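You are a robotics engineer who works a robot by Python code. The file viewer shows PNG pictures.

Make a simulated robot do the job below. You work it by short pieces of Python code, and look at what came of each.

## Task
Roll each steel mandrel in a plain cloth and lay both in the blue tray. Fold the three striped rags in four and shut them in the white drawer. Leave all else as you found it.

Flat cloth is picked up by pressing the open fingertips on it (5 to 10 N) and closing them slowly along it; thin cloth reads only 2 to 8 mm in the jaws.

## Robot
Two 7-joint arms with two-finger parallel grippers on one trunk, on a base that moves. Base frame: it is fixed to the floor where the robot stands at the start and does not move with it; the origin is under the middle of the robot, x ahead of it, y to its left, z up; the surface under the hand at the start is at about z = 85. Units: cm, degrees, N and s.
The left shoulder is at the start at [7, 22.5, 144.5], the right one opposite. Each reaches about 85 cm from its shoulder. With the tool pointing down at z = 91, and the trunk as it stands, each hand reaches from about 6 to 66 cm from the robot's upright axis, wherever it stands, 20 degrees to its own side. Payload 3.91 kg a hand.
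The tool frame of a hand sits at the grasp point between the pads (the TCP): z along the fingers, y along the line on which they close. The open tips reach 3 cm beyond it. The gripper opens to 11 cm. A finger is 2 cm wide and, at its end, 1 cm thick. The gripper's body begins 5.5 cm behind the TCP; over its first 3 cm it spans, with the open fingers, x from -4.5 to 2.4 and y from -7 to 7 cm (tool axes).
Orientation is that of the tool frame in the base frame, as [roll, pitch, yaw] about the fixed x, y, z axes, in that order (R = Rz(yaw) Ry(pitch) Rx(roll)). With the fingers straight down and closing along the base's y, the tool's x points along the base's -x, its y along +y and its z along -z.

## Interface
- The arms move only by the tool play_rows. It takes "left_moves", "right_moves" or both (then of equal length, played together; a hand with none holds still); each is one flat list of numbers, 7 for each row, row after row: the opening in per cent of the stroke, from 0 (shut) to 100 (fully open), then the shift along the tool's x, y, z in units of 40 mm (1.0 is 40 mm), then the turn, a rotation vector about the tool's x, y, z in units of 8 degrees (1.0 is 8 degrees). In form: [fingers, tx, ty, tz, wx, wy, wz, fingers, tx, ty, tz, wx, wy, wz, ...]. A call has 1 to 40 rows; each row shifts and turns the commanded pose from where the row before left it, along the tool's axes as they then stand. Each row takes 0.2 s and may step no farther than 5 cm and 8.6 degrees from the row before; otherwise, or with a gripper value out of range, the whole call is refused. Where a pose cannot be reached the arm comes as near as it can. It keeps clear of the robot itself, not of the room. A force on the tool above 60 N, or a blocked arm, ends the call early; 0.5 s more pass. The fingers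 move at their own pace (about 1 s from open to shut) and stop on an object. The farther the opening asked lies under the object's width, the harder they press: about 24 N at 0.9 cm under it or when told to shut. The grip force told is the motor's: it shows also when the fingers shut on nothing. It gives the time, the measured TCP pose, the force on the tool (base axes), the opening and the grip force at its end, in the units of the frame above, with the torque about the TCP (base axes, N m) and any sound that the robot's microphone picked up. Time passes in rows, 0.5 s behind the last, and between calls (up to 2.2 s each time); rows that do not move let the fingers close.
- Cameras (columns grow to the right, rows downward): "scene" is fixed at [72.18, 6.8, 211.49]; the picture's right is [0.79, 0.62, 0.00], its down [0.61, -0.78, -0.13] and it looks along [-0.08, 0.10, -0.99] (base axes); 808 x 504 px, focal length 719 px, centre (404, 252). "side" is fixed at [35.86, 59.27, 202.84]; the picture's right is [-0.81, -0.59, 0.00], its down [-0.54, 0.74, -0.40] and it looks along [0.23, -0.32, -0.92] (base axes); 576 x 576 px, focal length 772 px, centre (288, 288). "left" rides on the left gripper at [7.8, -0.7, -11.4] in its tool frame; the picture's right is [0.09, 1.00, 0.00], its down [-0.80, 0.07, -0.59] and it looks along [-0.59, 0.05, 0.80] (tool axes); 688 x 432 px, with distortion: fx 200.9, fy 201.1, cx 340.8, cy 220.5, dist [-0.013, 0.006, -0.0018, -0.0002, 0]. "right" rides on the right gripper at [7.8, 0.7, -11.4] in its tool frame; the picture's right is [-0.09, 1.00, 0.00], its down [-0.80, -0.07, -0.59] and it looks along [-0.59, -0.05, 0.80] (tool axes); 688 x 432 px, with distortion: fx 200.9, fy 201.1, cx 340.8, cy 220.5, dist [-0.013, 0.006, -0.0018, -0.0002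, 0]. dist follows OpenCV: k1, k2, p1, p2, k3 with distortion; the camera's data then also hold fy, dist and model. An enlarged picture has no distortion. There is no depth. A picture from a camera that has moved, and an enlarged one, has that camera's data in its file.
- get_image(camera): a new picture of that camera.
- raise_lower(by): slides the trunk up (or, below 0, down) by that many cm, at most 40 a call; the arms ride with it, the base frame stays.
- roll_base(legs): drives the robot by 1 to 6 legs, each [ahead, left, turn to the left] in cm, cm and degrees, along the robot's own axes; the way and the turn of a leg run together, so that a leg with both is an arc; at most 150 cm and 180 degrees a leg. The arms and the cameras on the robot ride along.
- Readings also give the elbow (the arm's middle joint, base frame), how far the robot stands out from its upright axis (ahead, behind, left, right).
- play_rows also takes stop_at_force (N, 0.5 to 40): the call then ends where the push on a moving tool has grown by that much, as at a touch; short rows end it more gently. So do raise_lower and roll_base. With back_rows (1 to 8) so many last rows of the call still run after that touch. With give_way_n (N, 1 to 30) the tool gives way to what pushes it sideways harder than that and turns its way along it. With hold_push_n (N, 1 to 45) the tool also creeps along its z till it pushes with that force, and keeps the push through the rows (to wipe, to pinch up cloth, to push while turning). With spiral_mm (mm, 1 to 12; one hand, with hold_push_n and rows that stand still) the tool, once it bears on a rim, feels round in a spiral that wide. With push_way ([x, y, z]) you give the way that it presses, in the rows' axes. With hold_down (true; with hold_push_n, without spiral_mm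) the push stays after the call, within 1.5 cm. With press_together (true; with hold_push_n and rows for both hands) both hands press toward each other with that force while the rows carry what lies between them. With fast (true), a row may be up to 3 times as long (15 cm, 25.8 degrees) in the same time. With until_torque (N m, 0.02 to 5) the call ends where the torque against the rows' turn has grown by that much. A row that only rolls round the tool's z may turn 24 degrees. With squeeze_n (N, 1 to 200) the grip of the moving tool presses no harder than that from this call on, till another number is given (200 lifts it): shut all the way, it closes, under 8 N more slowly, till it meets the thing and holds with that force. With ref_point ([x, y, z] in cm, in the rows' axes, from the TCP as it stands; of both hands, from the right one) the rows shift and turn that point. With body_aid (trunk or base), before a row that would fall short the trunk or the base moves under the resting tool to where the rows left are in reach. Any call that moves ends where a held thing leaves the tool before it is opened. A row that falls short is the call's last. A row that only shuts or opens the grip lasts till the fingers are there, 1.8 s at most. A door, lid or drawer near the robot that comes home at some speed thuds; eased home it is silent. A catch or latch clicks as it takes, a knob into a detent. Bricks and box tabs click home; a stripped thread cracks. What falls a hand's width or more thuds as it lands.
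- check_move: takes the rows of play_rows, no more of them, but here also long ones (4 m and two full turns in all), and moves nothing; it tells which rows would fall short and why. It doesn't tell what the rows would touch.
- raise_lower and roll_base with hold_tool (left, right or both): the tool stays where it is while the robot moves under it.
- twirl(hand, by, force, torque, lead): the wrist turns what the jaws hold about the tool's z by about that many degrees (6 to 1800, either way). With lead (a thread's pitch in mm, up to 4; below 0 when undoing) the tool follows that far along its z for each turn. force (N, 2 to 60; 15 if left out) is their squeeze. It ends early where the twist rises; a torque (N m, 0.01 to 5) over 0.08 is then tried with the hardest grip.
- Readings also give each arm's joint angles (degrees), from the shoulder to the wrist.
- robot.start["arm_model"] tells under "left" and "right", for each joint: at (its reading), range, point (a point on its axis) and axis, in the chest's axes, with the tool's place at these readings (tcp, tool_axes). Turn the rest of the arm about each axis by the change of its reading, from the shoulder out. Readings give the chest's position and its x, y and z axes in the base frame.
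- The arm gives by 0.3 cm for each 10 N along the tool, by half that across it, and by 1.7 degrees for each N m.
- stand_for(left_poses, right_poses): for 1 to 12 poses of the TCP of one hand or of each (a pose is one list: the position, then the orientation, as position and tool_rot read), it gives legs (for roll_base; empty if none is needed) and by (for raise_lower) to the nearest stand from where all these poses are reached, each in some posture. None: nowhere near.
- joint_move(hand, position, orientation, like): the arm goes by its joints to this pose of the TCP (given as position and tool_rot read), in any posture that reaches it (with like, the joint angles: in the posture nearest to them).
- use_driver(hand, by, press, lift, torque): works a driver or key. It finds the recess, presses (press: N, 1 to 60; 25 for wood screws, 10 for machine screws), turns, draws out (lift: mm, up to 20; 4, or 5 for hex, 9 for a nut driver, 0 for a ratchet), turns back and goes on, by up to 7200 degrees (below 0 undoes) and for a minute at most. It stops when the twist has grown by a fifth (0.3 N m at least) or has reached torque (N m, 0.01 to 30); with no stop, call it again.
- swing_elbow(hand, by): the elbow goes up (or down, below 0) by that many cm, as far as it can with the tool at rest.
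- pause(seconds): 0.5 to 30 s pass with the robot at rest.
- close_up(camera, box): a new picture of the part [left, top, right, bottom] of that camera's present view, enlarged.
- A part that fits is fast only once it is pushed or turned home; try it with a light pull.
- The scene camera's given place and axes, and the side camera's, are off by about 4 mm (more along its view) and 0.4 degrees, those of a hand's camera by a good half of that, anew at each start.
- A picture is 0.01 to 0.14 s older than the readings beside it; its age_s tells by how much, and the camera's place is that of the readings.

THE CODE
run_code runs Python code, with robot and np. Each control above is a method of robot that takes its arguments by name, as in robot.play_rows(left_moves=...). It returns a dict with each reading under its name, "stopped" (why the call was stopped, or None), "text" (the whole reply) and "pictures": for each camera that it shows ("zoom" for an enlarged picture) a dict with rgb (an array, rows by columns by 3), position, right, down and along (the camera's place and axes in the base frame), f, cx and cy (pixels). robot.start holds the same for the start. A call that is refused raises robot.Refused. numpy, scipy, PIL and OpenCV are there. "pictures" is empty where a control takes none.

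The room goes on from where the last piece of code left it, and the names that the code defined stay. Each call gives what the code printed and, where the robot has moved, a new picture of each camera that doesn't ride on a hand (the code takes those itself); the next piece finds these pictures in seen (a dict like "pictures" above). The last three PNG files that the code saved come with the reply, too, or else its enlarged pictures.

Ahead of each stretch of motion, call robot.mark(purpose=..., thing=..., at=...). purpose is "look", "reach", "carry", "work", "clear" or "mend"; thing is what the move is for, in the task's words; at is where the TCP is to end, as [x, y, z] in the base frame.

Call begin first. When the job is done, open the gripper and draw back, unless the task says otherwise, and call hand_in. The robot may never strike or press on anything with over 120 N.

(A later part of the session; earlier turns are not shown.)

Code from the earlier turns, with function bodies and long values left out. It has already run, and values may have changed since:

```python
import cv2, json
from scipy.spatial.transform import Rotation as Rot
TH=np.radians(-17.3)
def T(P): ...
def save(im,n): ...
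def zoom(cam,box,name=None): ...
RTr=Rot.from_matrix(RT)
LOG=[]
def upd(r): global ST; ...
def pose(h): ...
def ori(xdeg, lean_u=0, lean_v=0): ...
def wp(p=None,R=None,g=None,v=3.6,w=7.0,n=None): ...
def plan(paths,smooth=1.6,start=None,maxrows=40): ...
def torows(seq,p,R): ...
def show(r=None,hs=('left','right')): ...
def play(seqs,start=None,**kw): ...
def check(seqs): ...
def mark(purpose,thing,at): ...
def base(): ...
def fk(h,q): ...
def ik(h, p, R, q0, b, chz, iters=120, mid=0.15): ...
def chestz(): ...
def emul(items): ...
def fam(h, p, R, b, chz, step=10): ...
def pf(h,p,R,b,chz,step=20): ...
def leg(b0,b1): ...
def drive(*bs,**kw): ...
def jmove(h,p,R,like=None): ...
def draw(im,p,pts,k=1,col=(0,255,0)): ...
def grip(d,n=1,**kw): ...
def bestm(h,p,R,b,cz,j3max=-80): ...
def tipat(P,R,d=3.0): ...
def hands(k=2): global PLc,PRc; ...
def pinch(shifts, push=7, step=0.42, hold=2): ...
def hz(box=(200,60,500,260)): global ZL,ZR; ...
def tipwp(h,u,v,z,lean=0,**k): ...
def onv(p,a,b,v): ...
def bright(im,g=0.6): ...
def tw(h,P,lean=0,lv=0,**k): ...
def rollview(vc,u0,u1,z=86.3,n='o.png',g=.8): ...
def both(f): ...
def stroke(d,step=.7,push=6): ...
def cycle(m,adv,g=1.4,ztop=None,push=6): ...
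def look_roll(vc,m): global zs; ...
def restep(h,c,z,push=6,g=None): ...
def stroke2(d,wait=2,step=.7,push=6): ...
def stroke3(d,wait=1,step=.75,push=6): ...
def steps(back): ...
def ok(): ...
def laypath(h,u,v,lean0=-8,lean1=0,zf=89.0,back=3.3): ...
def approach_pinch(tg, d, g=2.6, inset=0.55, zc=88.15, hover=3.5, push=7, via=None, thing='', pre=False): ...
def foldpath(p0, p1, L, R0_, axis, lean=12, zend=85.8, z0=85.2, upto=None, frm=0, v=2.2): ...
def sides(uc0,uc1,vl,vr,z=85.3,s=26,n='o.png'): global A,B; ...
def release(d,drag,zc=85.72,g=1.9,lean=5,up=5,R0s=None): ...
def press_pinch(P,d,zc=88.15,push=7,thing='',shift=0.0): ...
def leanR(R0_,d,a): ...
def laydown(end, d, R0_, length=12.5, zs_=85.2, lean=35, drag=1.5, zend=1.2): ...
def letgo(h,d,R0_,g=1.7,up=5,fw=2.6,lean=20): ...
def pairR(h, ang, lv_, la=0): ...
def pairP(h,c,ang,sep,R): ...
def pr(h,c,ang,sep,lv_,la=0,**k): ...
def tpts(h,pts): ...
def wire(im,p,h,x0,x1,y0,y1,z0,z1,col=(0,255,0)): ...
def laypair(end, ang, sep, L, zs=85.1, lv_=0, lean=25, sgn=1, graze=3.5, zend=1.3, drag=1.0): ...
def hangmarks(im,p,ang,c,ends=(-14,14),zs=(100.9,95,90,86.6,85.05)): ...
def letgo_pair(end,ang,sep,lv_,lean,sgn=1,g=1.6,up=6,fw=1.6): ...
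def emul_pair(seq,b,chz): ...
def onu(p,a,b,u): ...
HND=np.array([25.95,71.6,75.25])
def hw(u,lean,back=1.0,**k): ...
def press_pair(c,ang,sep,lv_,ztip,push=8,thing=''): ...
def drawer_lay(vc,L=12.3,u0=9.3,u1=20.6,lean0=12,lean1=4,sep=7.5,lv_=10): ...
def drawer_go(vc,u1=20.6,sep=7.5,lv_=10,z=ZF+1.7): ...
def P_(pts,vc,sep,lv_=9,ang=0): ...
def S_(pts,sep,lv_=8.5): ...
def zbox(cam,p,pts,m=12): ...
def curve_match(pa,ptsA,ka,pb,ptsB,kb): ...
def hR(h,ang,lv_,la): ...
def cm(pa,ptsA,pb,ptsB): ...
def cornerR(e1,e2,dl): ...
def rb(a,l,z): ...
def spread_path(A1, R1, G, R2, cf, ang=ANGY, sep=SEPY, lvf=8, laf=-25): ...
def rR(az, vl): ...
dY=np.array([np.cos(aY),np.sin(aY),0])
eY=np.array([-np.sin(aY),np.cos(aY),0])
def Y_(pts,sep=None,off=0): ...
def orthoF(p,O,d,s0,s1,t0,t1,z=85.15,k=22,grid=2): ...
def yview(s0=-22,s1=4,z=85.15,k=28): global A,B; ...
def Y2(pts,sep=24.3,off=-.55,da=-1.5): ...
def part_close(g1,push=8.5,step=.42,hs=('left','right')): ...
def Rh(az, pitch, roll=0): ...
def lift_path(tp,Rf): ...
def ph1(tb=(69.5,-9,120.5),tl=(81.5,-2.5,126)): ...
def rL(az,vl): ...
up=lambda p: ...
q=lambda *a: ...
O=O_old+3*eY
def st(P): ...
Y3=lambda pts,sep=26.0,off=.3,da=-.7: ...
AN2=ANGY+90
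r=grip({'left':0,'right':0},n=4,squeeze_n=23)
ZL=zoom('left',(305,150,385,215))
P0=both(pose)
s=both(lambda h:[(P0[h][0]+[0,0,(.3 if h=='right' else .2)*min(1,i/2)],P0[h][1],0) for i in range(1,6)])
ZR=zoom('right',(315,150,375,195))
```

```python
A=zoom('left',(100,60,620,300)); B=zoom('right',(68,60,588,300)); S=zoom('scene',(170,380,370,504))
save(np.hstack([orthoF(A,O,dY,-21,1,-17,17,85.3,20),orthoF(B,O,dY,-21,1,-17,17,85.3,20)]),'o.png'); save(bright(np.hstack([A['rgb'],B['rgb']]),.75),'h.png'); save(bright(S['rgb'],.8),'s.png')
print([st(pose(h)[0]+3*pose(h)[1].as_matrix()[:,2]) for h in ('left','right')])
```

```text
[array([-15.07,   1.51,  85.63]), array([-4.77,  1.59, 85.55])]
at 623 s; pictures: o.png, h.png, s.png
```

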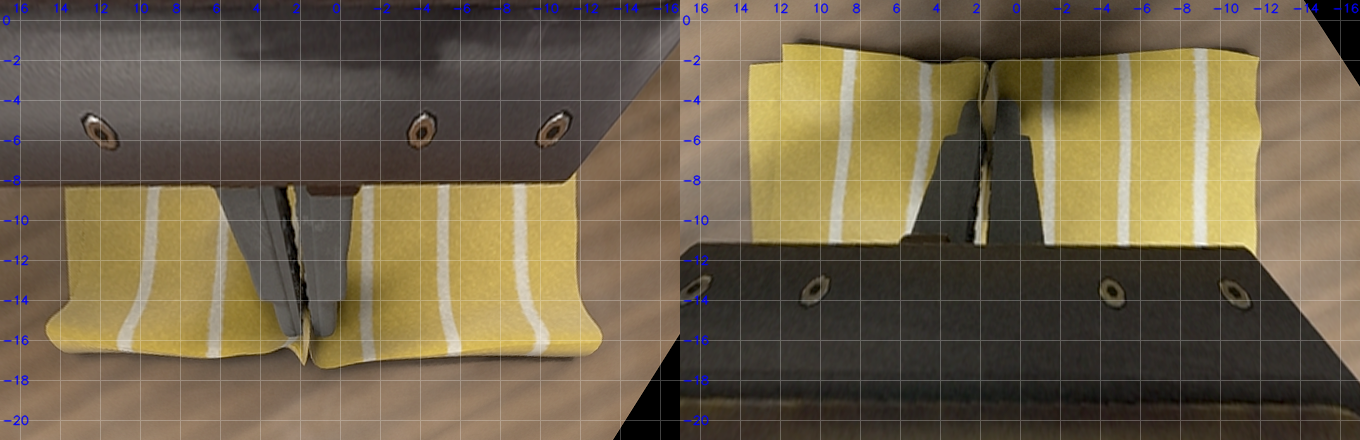

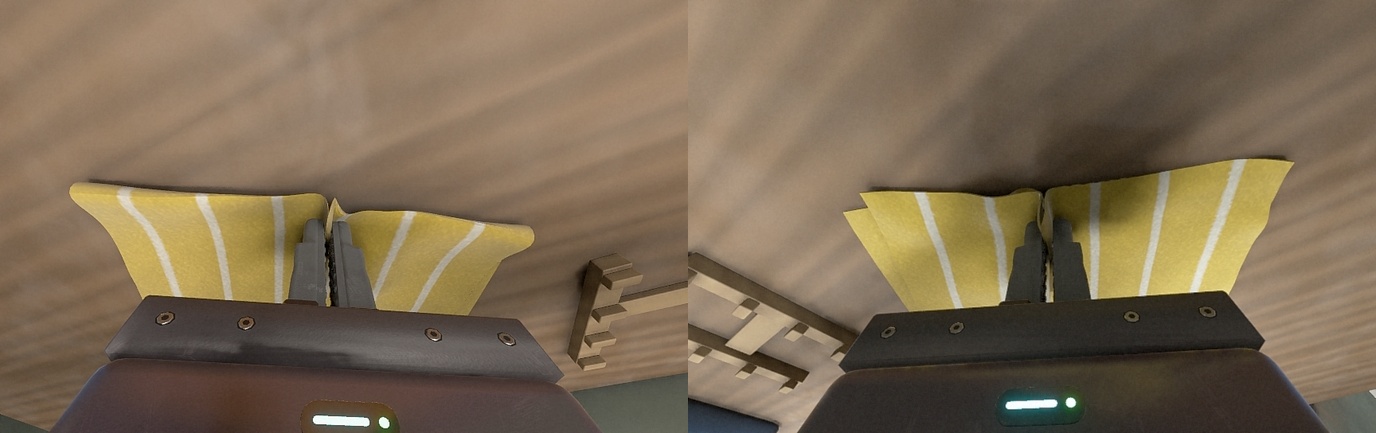

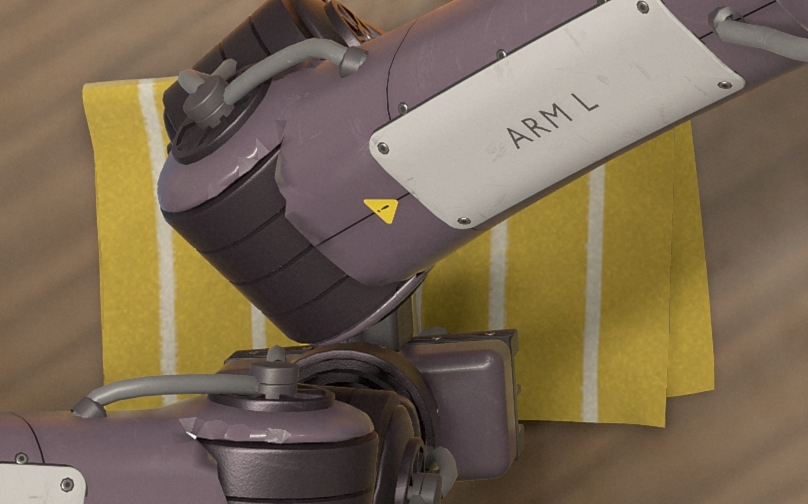

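```python
Cg=O+dY*-9.92+eY*1.55
s=plan(both(lambda h:[pr(h,Cg+[0,0,89.6],AN2,10.3,3.2,0,v=.8)]),smooth=1.5); t=check(s)['text']; print(t)
if t.startswith('every'):
    mark('work','yellow striped rag',s['right'][-1][0]); show(play(s)); hz((200,70,490,240))
for i in range(118,146):
    L_=LOG[i]
    def tp(h):
        R=RTr.inv()*Rot.from_euler('xyz',L_[h+'_tool_rot'],degrees=True); return T(L_[h+'_position'])+3*R.as_matrix()[:,2],R
    a,Ra=tp('left'); c,Rc=tp('right'); x,y,hd=L_['robot x, y, heading']; d_=a-c
    print(i,((a+c)/2).round(1),'sep',round(np.linalg.norm(d_),1),'ang',round(np.degrees(np.arctan2(d_[1],d_[0]))-90),'z',((Ra.as_matrix()[:,2]+Rc.as_matrix()[:,2])/2).round(2),'w',L_['left_gripper_width'],'b',T([x,y,0])[:2].round(0),round(hd-np.degrees(TH)),'ch',round(L_['chest position'][2]),np.round(L_['left_joint angles']).astype(int).tolist(),np.round(L_['right_joint angles']).astype(int).tolist())
```

```text
every row is in reach
left p [60.62  3.74 92.6 ] x [-0.86  0.5  -0.06] z [ 0.05 -0.03 -1.  ] F [ 0.2 -1.4  0.1] w 0.32 gf 23.7 q [67, 24, -115, 99, -56, -28, 146] el [ 66.  29. 133.]
right p [69.74 -1.58 92.63] x [ 0.87 -0.5  -0.06] z [-0.05  0.02 -1.  ] F [ 0.1 -0.3  0.9] w 0.43 gf 4.2 q [73, -6, -121, 59, -57, 2, -6] el [ 55. -20. 135.]
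   left joints allow a turn about the tool's z of [160.0, -150.0]
   right joints allow a turn about the tool's z of [150.0, -10.0]
118 [ 46.1 -24.7  85.2] sep 19.4 ang -1 z [ 0. -0. -1.] w 0.23 b [11.  8.] -27 ch 140 [68, 1, -110, 68, -63, -14, 94] [79, 29, -124, 72, -49, 1, 22]
119 [38.3 -4.2 99.7] sep 19.4 ang -37 z [-0.01  0.   -1.  ] w 0.2 b [11.  8.] -27 ch 140 [91, 36, -115, 126, -70, -13, 79] [90, 24, -114, 127, -71, -14, 110]
120 [24.6 65.4 99.7] sep 19.4 ang 5 z [-0. -0. -1.] w 0.2 b [-4. 55.] 15 ch 140 [91, 36, -115, 127, -70, -14, 79] [90, 25, -114, 127, -71, -15, 110]
121 [44.6 66.9 86.4] sep 19.4 ang 0 z [-0.24  0.   -0.97] w 0.2 b [-4. 55.] 15 ch 140 [73, -9, -130, 29, -67, 29, 30] [77, 14, -120, 63, -60, 15, 67]
122 [39.2 66.9 91.5] sep 9.5 ang 79 z [-0.   -0.   -0.99] w 3.6 b [-4. 55.] 15 ch 140 [68, 22, -101, 98, -67, -29, 137] [87, 3, -127, 68, -54, 18, 4]
123 [39.5 66.7 86.3] sep 8.3 ang 90 z [-0.    0.   -0.99] w 3.6 b [-4. 55.] 15 ch 140 [62, 16, -103, 87, -61, -32, 140] [78, -2, -127, 55, -54, 18, -11]
124 [39.5 66.7 85.4] sep 8.3 ang -270 z [ 0.    0.   -0.99] w 3.6 b [-4. 55.] 15 ch 140 [61, 16, -103, 85, -60, -32, 139] [76, -3, -127, 52, -54, 18, -12]
125 [39.5 66.7 85.4] sep 8.2 ang -270 z [-0.   -0.   -0.99] w 0.0 b [-4. 55.] 15 ch 140 [61, 16, -103, 85, -60, -32, 138] [76, -3, -128, 52, -54, 18, -12]
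126 [39.5 66.7 85.9] sep 8.2 ang -270 z [ 0.   -0.   -0.99] w 4.44 b [-4. 55.] 15 ch 140 [62, 17, -102, 87, -61, -33, 140] [76, -3, -127, 52, -54, 18, -12]
127 [39.6 66.7 85.4] sep 8.0 ang -270 z [ 0.   -0.   -0.99] w 4.44 b [-4. 55.] 15 ch 140 [61, 16, -103, 85, -60, -33, 138] [76, -3, -128, 52, -54, 18, -12]
128 [39.6 66.7 85.4] sep 7.9 ang -269 z [ 0.01  0.   -0.99] w 0.38 b [-4. 55.] 15 ch 140 [61, 16, -102, 85, -60, -34, 138] [76, -3, -128, 52, -54, 18, -12]
129 [24.  70.  98.7] sep 8.0 ang 4 z [-0.    0.   -0.99] w 0.35 b [-4. 55.] 15 ch 140 [82, 46, -108, 126, -65, -14, 65] [77, 16, -103, 116, -71, -22, 108]
130 [21.  69.9 83. ] sep 8.0 ang 0 z [ 0.37 -0.   -0.92] w 0.35 b [-4. 55.] 15 ch 140 [53, 50, -125, 114, 0, -43, 8] [58, -1, -126, 96, -57, -59, 109]
131 [20.8 70.  74.2] sep 8.0 ang 0 z [ 0.   -0.   -0.99] w 0.35 b [-4. 55.] 15 ch 140 [49, 35, -113, 88, -34, -24, 29] [54, 4, -126, 79, -35, -28, 86]
132 [19.1 69.9 96.5] sep 8.0 ang 0 z [-0.    0.   -0.99] w 0.35 b [-4. 55.] 15 ch 140 [69, 50, -103, 130, -67, -24, 59] [72, 10, -107, 117, -72, -29, 118]
133 [14.8 61.8 96.5] sep 8.0 ang -55 z [ 0.    0.   -0.99] w 0.35 b [-10.  72.] -40 ch 140 [69, 50, -103, 130, -67, -24, 59] [72, 10, -107, 117, -72, -29, 118]
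134 [14.2 54.5 85. ] sep 7.9 ang -90 z [-0.   -0.22 -0.96] w 0.35 b [-10.  72.] -40 ch 140 [64, 34, -114, 103, -40, -24, 7] [55, 6, -113, 98, -75, -53, 145]
135 [15.2 62.3 74.6] sep 7.9 ang -91 z [ 0.   -0.35 -0.92] w 0.32 b [-10.  72.] -40 ch 140 [48, 42, -122, 92, -8, -19, -19] [28, -3, -106, 67, -42, -74, 102]
136 [15.2 70.  77.3] sep 7.9 ang -91 z [ 0.   -0.21 -0.97] w 0.32 b [-10.  72.] -40 ch 140 [52, 52, -124, 103, -17, -23, -17] [24, -6, -103, 70, -44, -73, 103]
137 [15.1 75.  74.6] sep 7.9 ang -90 z [-0.   -0.21 -0.97] w 0.32 b [-10.  72.] -40 ch 135 [50, 62, -124, 110, -14, -24, -25] [14, -6, -100, 72, -8, -82, 66]
138 [20. 46. 96.] sep 21.1 ang -42 z [-0.  0. -1.] w 3.62 b [-10.  72.] -40 ch 135 [90, 31, -109, 109, -72, -6, 76] [0, 5, -24, 117, 10, -115, -74]
139 [64.2 -5.2 96. ] sep 21.1 ang -18 z [-0.  0. -1.] w 3.62 b [26.  6.] -15 ch 135 [90, 31, -109, 109, -72, -6, 76] [0, 5, -24, 117, 10, -115, -74]
140 [71.7 -7.9 94.5] sep 26.3 ang -55 z [ 0.1  -0.   -0.99] w 3.33 b [26.  6.] -15 ch 135 [86, 18, -109, 77, -66, -11, 77] [-1, 5, -24, 117, 10, -115, -74]
141 [72.6 -8.6 91.2] sep 28.5 ang -60 z [ 0.08 -0.33 -0.86] w 2.73 b [26.  6.] -15 ch 135 [67, 38, -108, 76, -15, 8, 48] [0, 5, -24, 117, 10, -115, -74]
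142 [72.6 -8.6 91.1] sep 28.4 ang -60 z [ 0.08 -0.33 -0.86] w 0.2 b [26.  6.] -15 ch 135 [67, 38, -108, 77, -14, 7, 47] [0, 5, -24, 117, 10, -115, -74]
143 [71.2 -7.6 95.2] sep 25.4 ang -53 z [ 0.08 -0.33 -0.87] w 0.2 b [26.  6.] -15 ch 135 [76, 51, -107, 96, -22, 2, 51] [0, 5, -24, 117, 10, -115, -74]
144 [ 71.2  -7.6 104.7] sep 25.4 ang -53 z [ 0.08 -0.33 -0.87] w 0.2 b [26.  6.] -15 ch 144 [76, 51, -108, 96, -21, 2, 52] [0, 5, -24, 117, 10, -115, -74]
145 [ 60.6  -4.6 114.8] sep 28.2 ang 3 z [ 0.17 -0.   -0.97] w 0.2 b [26.  6.] -15 ch 144 [133, 22, -104, 144, -74, 11, 120] [0, 5, -24, 117, 10, -115, -74]
at 625 s; pictures: scene, side, h.png
```

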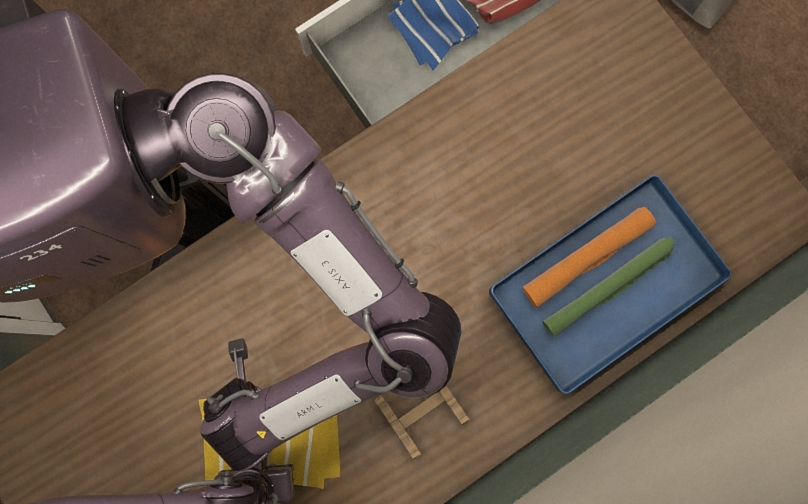

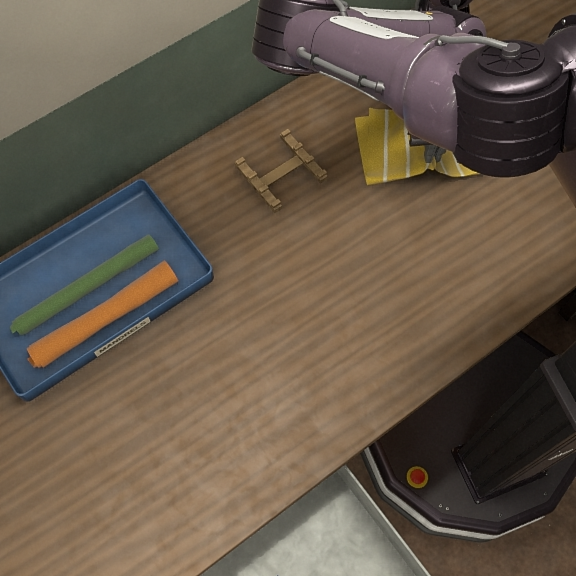

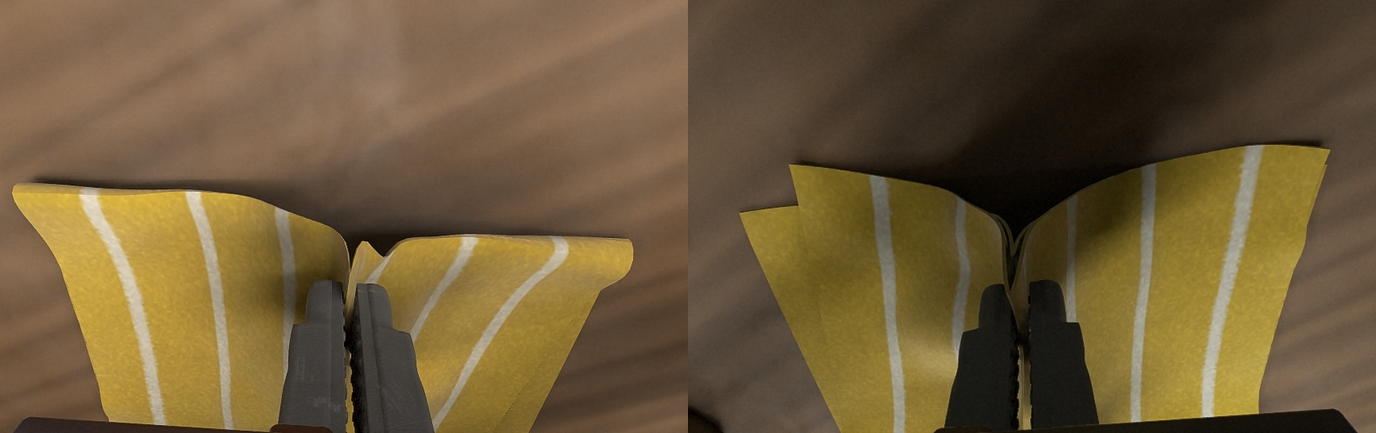

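```python
BD=(-10,72,-40); UC=15.6
def rel(P,bs):
    d=np.array(P[:2])-bs[:2]; a=np.radians(bs[2]); return d@[np.cos(a),np.sin(a)],d@[-np.sin(a),np.cos(a)]
a_,l_=rel((UC,39.5),np.array(BD,float)); b=base(); print(a_,l_,b)
CC=rb(a_,l_,100.8); ANC=-90-BD[2]+b[2]
lift=[(Cg+[0,0,95],AN2,1.2),(Cg+[0,0,100],AN2-4,1.6),((Cg+CC*[1,1,0])/2+[0,0,100.8],(AN2+ANC)/2,2),(CC,ANC,2)]
s=plan(both(lambda h:[pr(h,p,a,10.3,3.2,0,v=v,w=6) for p,a,v in lift]),smooth=2.5); t=check(s)['text']; print(len(s['left']),t)
DP=[((UC,39.5,100.8),0),((UC,39.8,90.5),0),((UC,49.5,88),10),((UC,53,81),15),((UC,57,76),20),((UC,61.2,74.6),20)]
for chz in (144.4,140,137):
    print(chz,emul_pair([(p,-90,10.3,3.2,-la) for p,la in DP],BD,chz)[:300])
```

```text
40.50133505865836 -8.441081593391381 [ 25.65675243   6.03258274 -15.3       ]
31 every row is in reach
144.4 left hand would fall short: row 1 (row 1: the arm would meet the other arm; short by 13.5 cm and 87.0 degrees; another posture of the arm reaches the last pose; with body_aid the robot looks for a place from which the rows are in reach)
right hand would fall short: row 6 (row 6: the arm would meet t
140 left hand would fall short: row 1, 2, 3 (row 1: the arm would meet the other arm; short by 15.7 cm and 88.0 degrees; another posture of the arm reaches the last pose; with body_aid the robot looks for a place from which the rows are in reach)
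right hand would fall short: row 6 (row 6: the arm would 
137 left hand would fall short: row 1, 2, 3 (row 1: the arm would meet the other arm; short by 17.9 cm and 91.0 degrees; another posture of the arm reaches the last pose; with body_aid the robot looks for a place from which the rows are in reach)
right hand would fall short: row 6 (row 6: the arm would
at 625 s; pictures: scene, side
```

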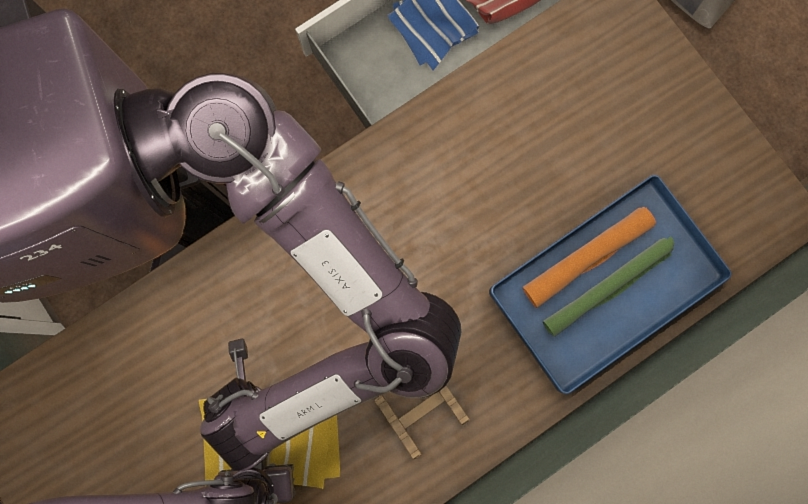

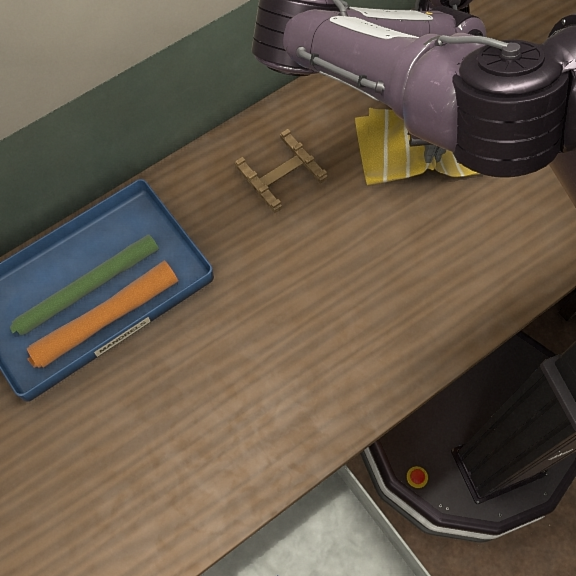

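```python
mark('carry','yellow striped rag',s['right'][-1][0]); show(play(s)); hz((200,60,490,240))
for chz in (144.4,140,137):
    print(chz,emul_pair([(p,-90,10.3,3.2,-la) for p,la in DP],BD,chz)[:400])
```

```text
left p [ 67.12 -10.91 103.75] x [ 0.91  0.42 -0.06] z [-0.05 -0.02 -1.  ] F [-1.8 -0.3  1. ] w 0.32 gf 23.6 q [93, -3, -122, 79, -57, 11, 34] el [ 67.  15. 145.]
right p [ 57.64 -15.29 103.75] x [-0.91 -0.42 -0.06] z [ 0.06  0.03 -1.  ] F [ 3.3 -0.4 -1.1] w 0.41 gf 4.3 q [72, 40, -98, 115, -74, -23, 121] el [ 44. -41. 137.]
   left joints allow a turn about the tool's z of [160.0, -150.0]
   right joints allow a turn about the tool's z of [50.0, -160.0]
144.4 right hand would fall short: row 6 (row 6: the arm would meet the robot's body; short by 3.2 cm and 0.0 degrees; another posture of the arm reaches the last pose; with body_aid the robot looks for a place from which the rows are in reach)
140 right hand would fall short: row 6 (row 6: the arm would meet the robot's body; short by 1.7 cm and 0.0 degrees; another posture of the arm reaches the last pose; with body_aid the robot looks for a place from which the rows are in reach)
137 right hand would fall short: row 6 (row 6: the arm would meet the robot's body; short by 1.8 cm and 0.0 degrees; another posture of the arm reaches the last pose; with body_aid the robot looks for a place from which the rows are in reach)
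at 632 s; pictures: scene, side, h.png
```

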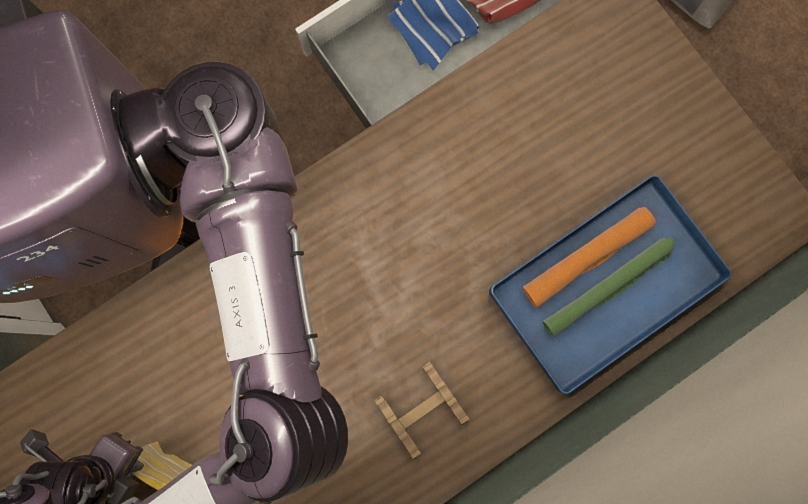

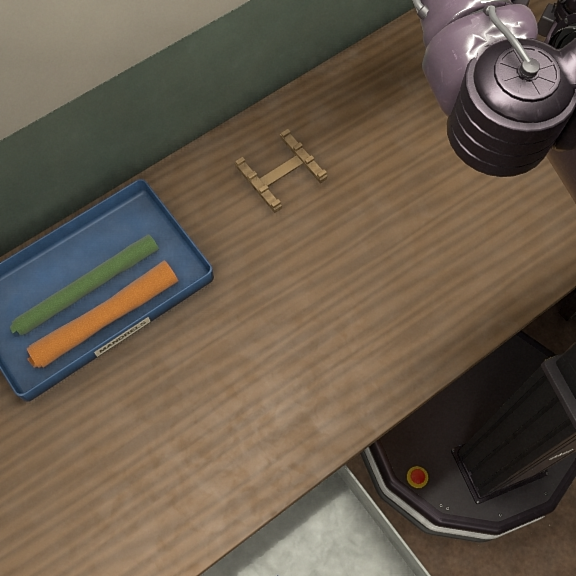

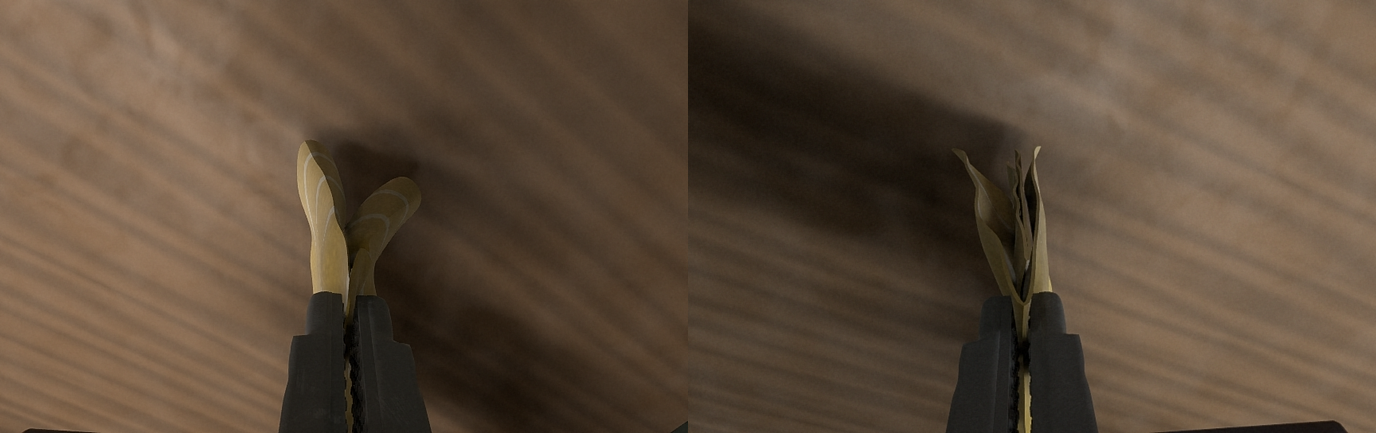

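```python
DP=[((UC,39.5,100.8),0),((UC,39.8,90.5),0),((UC,49.5,88),10),((UC,53,81),15),((UC,57,76),20),((UC,61.2,74.6),20),((UC,62.5,74.8),20),((UC,63.8,77),12),((UC,63,84),0)]
for BD_ in [(-12,74,-40),(-13,72,-40),(-13,76,-40),(-14,74,-35),(-12,78,-45),(-15,72,-35),(-16,76,-40)]:
  for chz in (144.4,139):
    print(BD_,chz,emul_pair([(p,-90,10.3,3.2,-la) for p,la in DP],BD_,chz)[:260])
for i in range(len(LOG)):
    L_=LOG[i]
    if abs(L_.get('right_gripper_width',0)-1.19)<.06 or (i+1<len(LOG) and abs(LOG[i+1].get('right_gripper_width',0)-1.19)<.06) or (i+2<len(LOG) and abs(LOG[i+2].get('right_gripper_width',0)-1.19)<.06):
        x,y,hd=L_['robot x, y, heading']; R=RTr.inv()*Rot.from_euler('xyz',L_['right_tool_rot'],degrees=True)
        print(i,T(L_['right_position']).round(1),R.as_matrix()[:,2].round(2),R.as_matrix()[:,0].round(2),L_['right_gripper_width'],T(L_['right_ft_force']).round(0),'L',T(L_['left_position']).round(0),'b',T([x,y,0])[:2].round(0),round(hd-np.degrees(TH)),round(L_['chest position'][2]),np.round(L_['right_joint angles']).astype(int).tolist())
print(HND)
```

```text
(-12, 74, -40) 144.4 right hand would fall short: row 6 (row 6: the arm would meet the robot's body; short by 1.1 cm and 0.0 degrees; another posture of the arm reaches the last pose; with body_aid the robot looks for a place from which the rows are in reach)
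(-12, 74, -40) 139 right hand would fall short: row 6 (row 6: the arm would meet the robot's body; short by 0.7 cm and 0.0 degrees; another posture of the arm reaches the last pose; with body_aid the robot looks for a place from which the rows are in reach)
(-13, 72, -40) 144.4 right hand would fall short: row 5, 7 (row 5: the arm would meet the robot's body; short by 0.8 cm and 1.0 degrees; another posture of the arm reaches the last pose; with body_aid the robot looks for a place from which the rows are in reach)
(-13, 72, -40) 139 right hand would fall short: row 6 (row 6: the arm would meet the robot's body; short by 3.3 cm and 0.0 degrees; another posture of the arm reaches the last pose; with body_aid the robot looks for a place from which the rows are in reach)
(-13, 76, -40) 144.4 right hand would fall short: row 7 (row 7: the arm would meet the robot's body; short by 1.2 cm and 0.0 degrees; another posture of the arm reaches the last pose; with body_aid the robot looks for a place from which the rows are in reach)
(-13, 76, -40) 139 every row is in reach
(-14, 74, -35) 144.4 right hand would fall short: row 6 (row 6: the arm would meet the robot's body; short by 2.2 cm and 0.0 degrees; another posture of the arm reaches the last pose; with body_aid the robot looks for a place from which the rows are in reach)
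(-14, 74, -35) 139 right hand would fall short: row 7 (row 7: the arm would meet the robot's body; short by 0.7 cm and 0.0 degrees; another posture of the arm reaches the last pose; with body_aid the robot looks for a place from which the rows are in reach)
(-12, 78, -45) 144.4 right hand would fall short: row 7 (row 7: the arm would meet the robot's body; short by 0.4 cm and 0.0 degrees; another posture of the arm reaches the last pose; with body_aid the robot looks for a place from which the rows are in reach)
(-12, 78, -45) 139 every row is in reach
(-15, 72, -35) 144.4 right hand would fall short: row 6, 7 (row 6: the arm would meet the robot's body; short by 4.4 cm and 0.0 degrees; another posture of the arm reaches the last pose; with body_aid the robot looks for a place from which the rows are in reach)
(-15, 72, -35) 139 right hand would fall short: row 6 (row 6: the arm would meet the robot's body; short by 2.2 cm and 0.0 degrees; another posture of the arm reaches the last pose; with body_aid the robot looks for a place from which the rows are in reach)
(-16, 76, -40) 144.4 right hand would fall short: row 6, 7 (row 6: the arm would meet the robot's body; short by 4.3 cm and 0.0 degrees; another posture of the arm reaches the last pose; with body_aid the robot looks for a place from which the rows are in reach)
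(-16, 76, -40) 139 right hand would fall short: row 6 (row 6: the arm would meet the robot's body; short by 1.5 cm and 0.0 degrees; another posture of the arm reaches the last pose; with body_aid the robot looks for a place from which the rows are in reach)
100 [21.  71.6 80.9] [ 0.74  0.   -0.67] [ 0. -1.  0.] 3.97 [0. 1. 2.] L [ 27.  94. 100.] b [-4. 73.] 9 145 [40, -4, -143, 73, -32, -84, 91]
101 [25.3 71.4 76. ] [ 0.65 -0.   -0.76] [-0.01 -1.   -0.  ] 2.78 [-1.  1.  0.] L [ 27.  94. 100.] b [-4. 73.] 9 145 [42, -5, -147, 63, -24, -65, 86]
102 [25.3 71.4 76. ] [ 0.64 -0.   -0.76] [-0. -1.  0.] 1.19 [-2.  2.  0.] L [ 27.  94. 100.] b [-4. 73.] 9 144 [42, -5, -147, 63, -24, -65, 85]
103 [23.9 71.4 76. ] [ 0.62 -0.01 -0.78] [-0.   -1.    0.01] 1.19 [15. -1.  1.] L [ 27.  94. 100.] b [-4. 73.] 9 145 [41, -3, -144, 65, -21, -67, 80]
104 [ 5.7 71.5 76.5] [ 0.18 -0.   -0.98] [ 0. -1.  0.] 1.19 [13. -5.  2.] L [ 27.  94. 100.] b [-4. 73.] 9 145 [32, 4, -133, 78, -26, -58, 75]
105 [ 0.4 71.5 76.5] [ 0.18 -0.   -0.98] [ 0. -1.  0.] 1.19 [15. -4.  2.] L [ 27.  94. 100.] b [-4. 73.] 9 145 [26, 2, -136, 76, -24, -62, 77]
181 [69.5 -2.2 88.3] [-0.05  0.03 -1.  ] [ 0.86 -0.5  -0.05] 5.51 [ 1. -1.  9.] L [60.  3. 88.] b [26.  6.] -15 144 [68, -9, -125, 50, -53, 4, -9]
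182 [69.5 -2.1 88.3] [-0.04  0.03 -1.  ] [ 0.86 -0.5  -0.05] 2.99 [ 3. -0.  7.] L [60.  3. 88.] b [26.  6.] -15 144 [68, -9, -125, 51, -53, 4, -9]
183 [69.5 -2.2 88.3] [-0.04  0.03 -1.  ] [ 0.86 -0.51 -0.05] 1.16 [1. 0. 8.] L [60.  3. 88.] b [26.  6.] -15 144 [68, -9, -125, 50, -53, 4, -9]
[25.95 71.6  75.25]
at 632 s; pictures: scene, side
```

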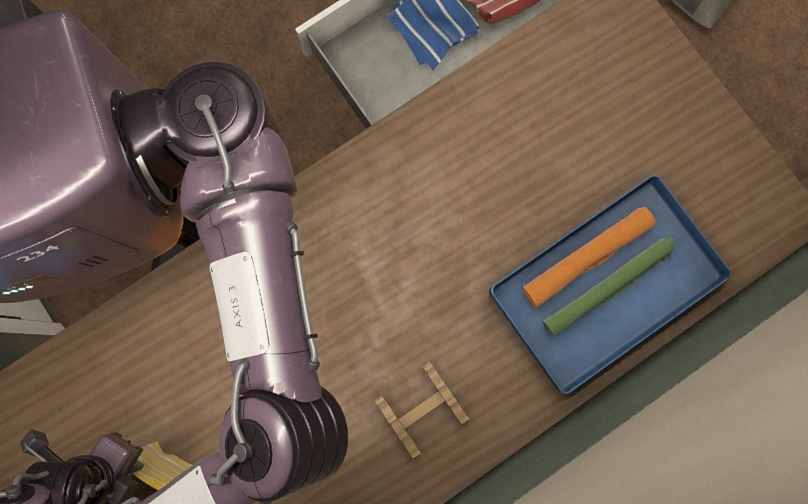

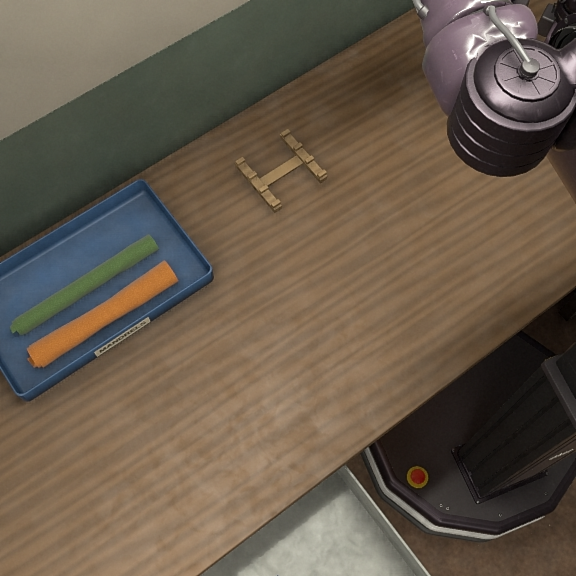

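```python
def dense(DP,n=3):
    out=[DP[0]]
    for (p,a),(q_,c) in zip(DP[:-1],DP[1:]):
        k=max(1,int(round(np.linalg.norm(np.array(q_)-p)/2.5)))
        out+=[(np.array(p)+(np.array(q_)-p)*i/k,a+(c-a)*i/k) for i in range(1,k+1)]
    return out
for BD_ in [(-10,72,-40),(-10,73,-45),(-10,74,-50),(-9,74,-42)]:
  for chz in (139,135,131):
    print(BD_,chz,emul_pair([(p,-90,10.3,3.2,-la) for p,la in dense(DP)],BD_,chz)[:200])
```

```text
(-10, 72, -40) 139 right hand would fall short: row 17 (row 17: the arm would meet the robot's body; short by 1.7 cm and 0.0 degrees; another posture of the arm reaches the last pose; with body_aid the robot looks for a
(-10, 72, -40) 135 right hand would fall short: row 17 (row 17: the arm would meet the robot's body; short by 2.1 cm and 0.0 degrees; another posture of the arm reaches the last pose; with body_aid the robot looks for a
(-10, 72, -40) 131 right hand would fall short: row 17, 18 (row 17: the arm would meet the robot's body; short by 2.2 cm and 0.0 degrees; another posture of the arm reaches the last pose; with body_aid the robot looks f
(-10, 73, -45) 139 right hand would fall short: row 16 (row 16: the arm would meet the robot's body; short by 0.6 cm and 0.0 degrees; another posture of the arm reaches the last pose; with body_aid the robot looks for a
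(-10, 73, -45) 135 right hand would fall short: row 17 (row 17: the arm would meet the robot's body; short by 2.1 cm and 0.0 degrees; another posture of the arm reaches the last pose; with body_aid the robot looks for a
(-10, 73, -45) 131 right hand would fall short: row 16, 17, 18 (row 16: the arm would meet the robot's body; short by 1.1 cm and 0.0 degrees; another posture of the arm reaches the last pose; with body_aid the robot loo
(-10, 74, -50) 139 right hand would fall short: row 16 (row 16: the arm would meet the robot's body; short by 1.5 cm and 0.0 degrees; another posture of the arm reaches the last pose; with body_aid the robot looks for a
(-10, 74, -50) 135 right hand would fall short: row 16 (row 16: the arm would meet the robot's body; short by 1.1 cm and 0.0 degrees; another posture of the arm reaches the last pose; with body_aid the robot looks for a
(-10, 74, -50) 131 right hand would fall short: row 16, 17, 18, 19 (row 16: the arm would meet the robot's body; short by 2.2 cm and 0.0 degrees; another posture of the arm reaches the last pose; with body_aid the robot
(-9, 74, -42) 139 right hand would fall short: row 18 (row 18: the arm would meet the robot's body; short by 0.6 cm and 0.0 degrees; another posture of the arm reaches the last pose; with body_aid the robot looks for a
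(-9, 74, -42) 135 right hand would fall short: row 18 (row 18: the arm would meet the robot's body; short by 0.7 cm and 0.0 degrees; another posture of the arm reaches the last pose; with body_aid the robot looks for a
(-9, 74, -42) 131 right hand would fall short: row 17, 18 (row 17: the arm would meet the robot's body; short by 1.1 cm and 0.0 degrees; another posture of the arm reaches the last pose; with body_aid the robot looks f
at 632 s; pictures: scene, side
```

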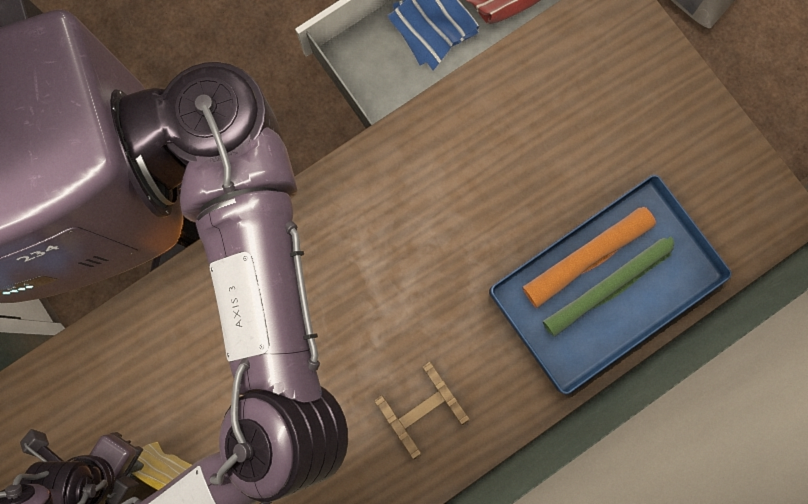

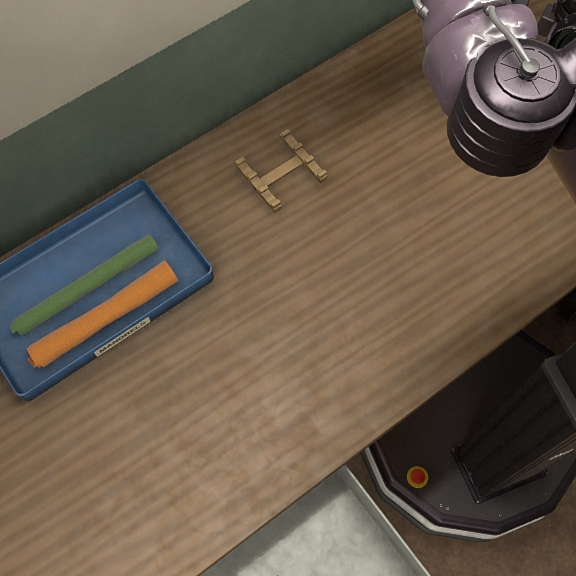

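```python
def mkDP(l): return [((UC,39.5,100.8),0),((UC,39.8,90.5),0),((UC,49.5,88),l*.5),((UC,53,81),l*.8),((UC,57,76),l),((UC,61.2,74.6),l),((UC,62.2,74.8),l),((UC,63.6,77),l*.4),((UC,62,84),0),((UC,55,92),0)]
for l in (16,11):
 for BD_ in [(-10,72,-40),(-10,75,-40),(-9,76,-40),(-8,75,-36)]:
  for chz in (144.4,139):
    print(l,BD_,chz,emul_pair([(p,-90,10.3,3.2,-la) for p,la in dense(mkDP(l))],BD_,chz)[:130])
```

```text
16 (-10, 72, -40) 144.4 right hand would fall short: row 17 (row 17: the arm would meet the robot's body; short by 1.1 cm and 0.0 degrees; another posture
16 (-10, 72, -40) 139 every row is in reach
16 (-10, 75, -40) 144.4 every row is in reach
16 (-10, 75, -40) 139 every row is in reach
16 (-9, 76, -40) 144.4 every row is in reach
16 (-9, 76, -40) 139 every row is in reach
16 (-8, 75, -36) 144.4 every row is in reach
16 (-8, 75, -36) 139 every row is in reach
11 (-10, 72, -40) 144.4 every row is in reach
11 (-10, 72, -40) 139 every row is in reach
11 (-10, 75, -40) 144.4 every row is in reach
11 (-10, 75, -40) 139 every row is in reach
11 (-9, 76, -40) 144.4 every row is in reach
11 (-9, 76, -40) 139 every row is in reach
11 (-8, 75, -36) 144.4 every row is in reach
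11 (-8, 75, -36) 139 every row is in reach
at 632 s; pictures: scene, side
```

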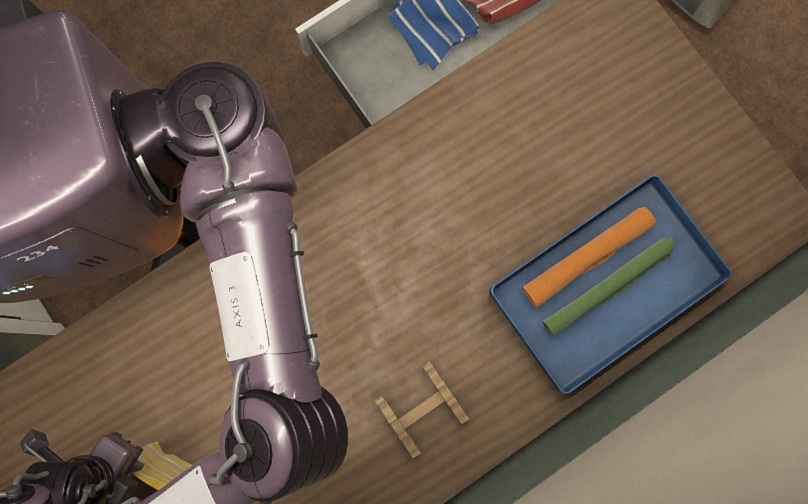

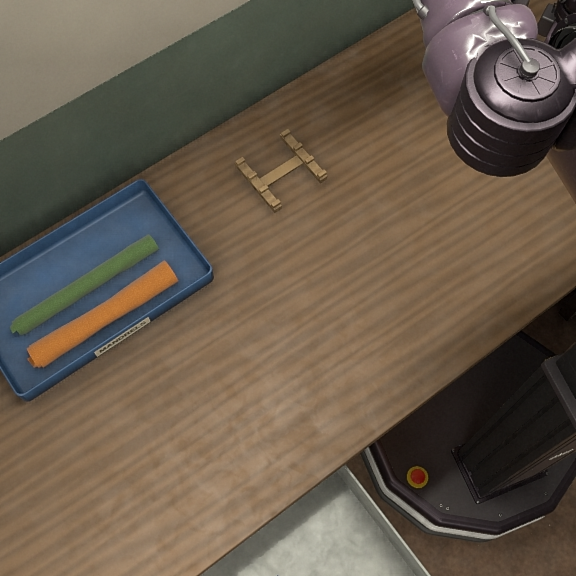

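```python
mark('carry','yellow striped rag',(10.5,41.5,103.8))
r=drive((-7,28,-24),(-9.5,74,-39)); show(); hands()
```

```text
base [ -8.47  74.64 -39.  ] stands out [53.0, 26.0, 29.0, 47.0] None
left p [ 23.02  42.51 103.79] x [ 1.    0.03 -0.05] z [-0.05  0.   -1.  ] F [-3.1 -0.2  1. ] w 0.32 gf 24.2 q [93, -3, -122, 79, -57, 11, 35] el [ 33.  66. 145.]
right p [ 12.46  42.33 103.73] x [-1.   -0.02 -0.06] z [ 0.06  0.   -1.  ] F [ 3.7 -2.   0.2] w 0.41 gf 4.1 q [72, 41, -98, 115, -74, -24, 121] el [-11.  24. 137.]
at 639 s; pictures: scene, side, l.png, r.png
```

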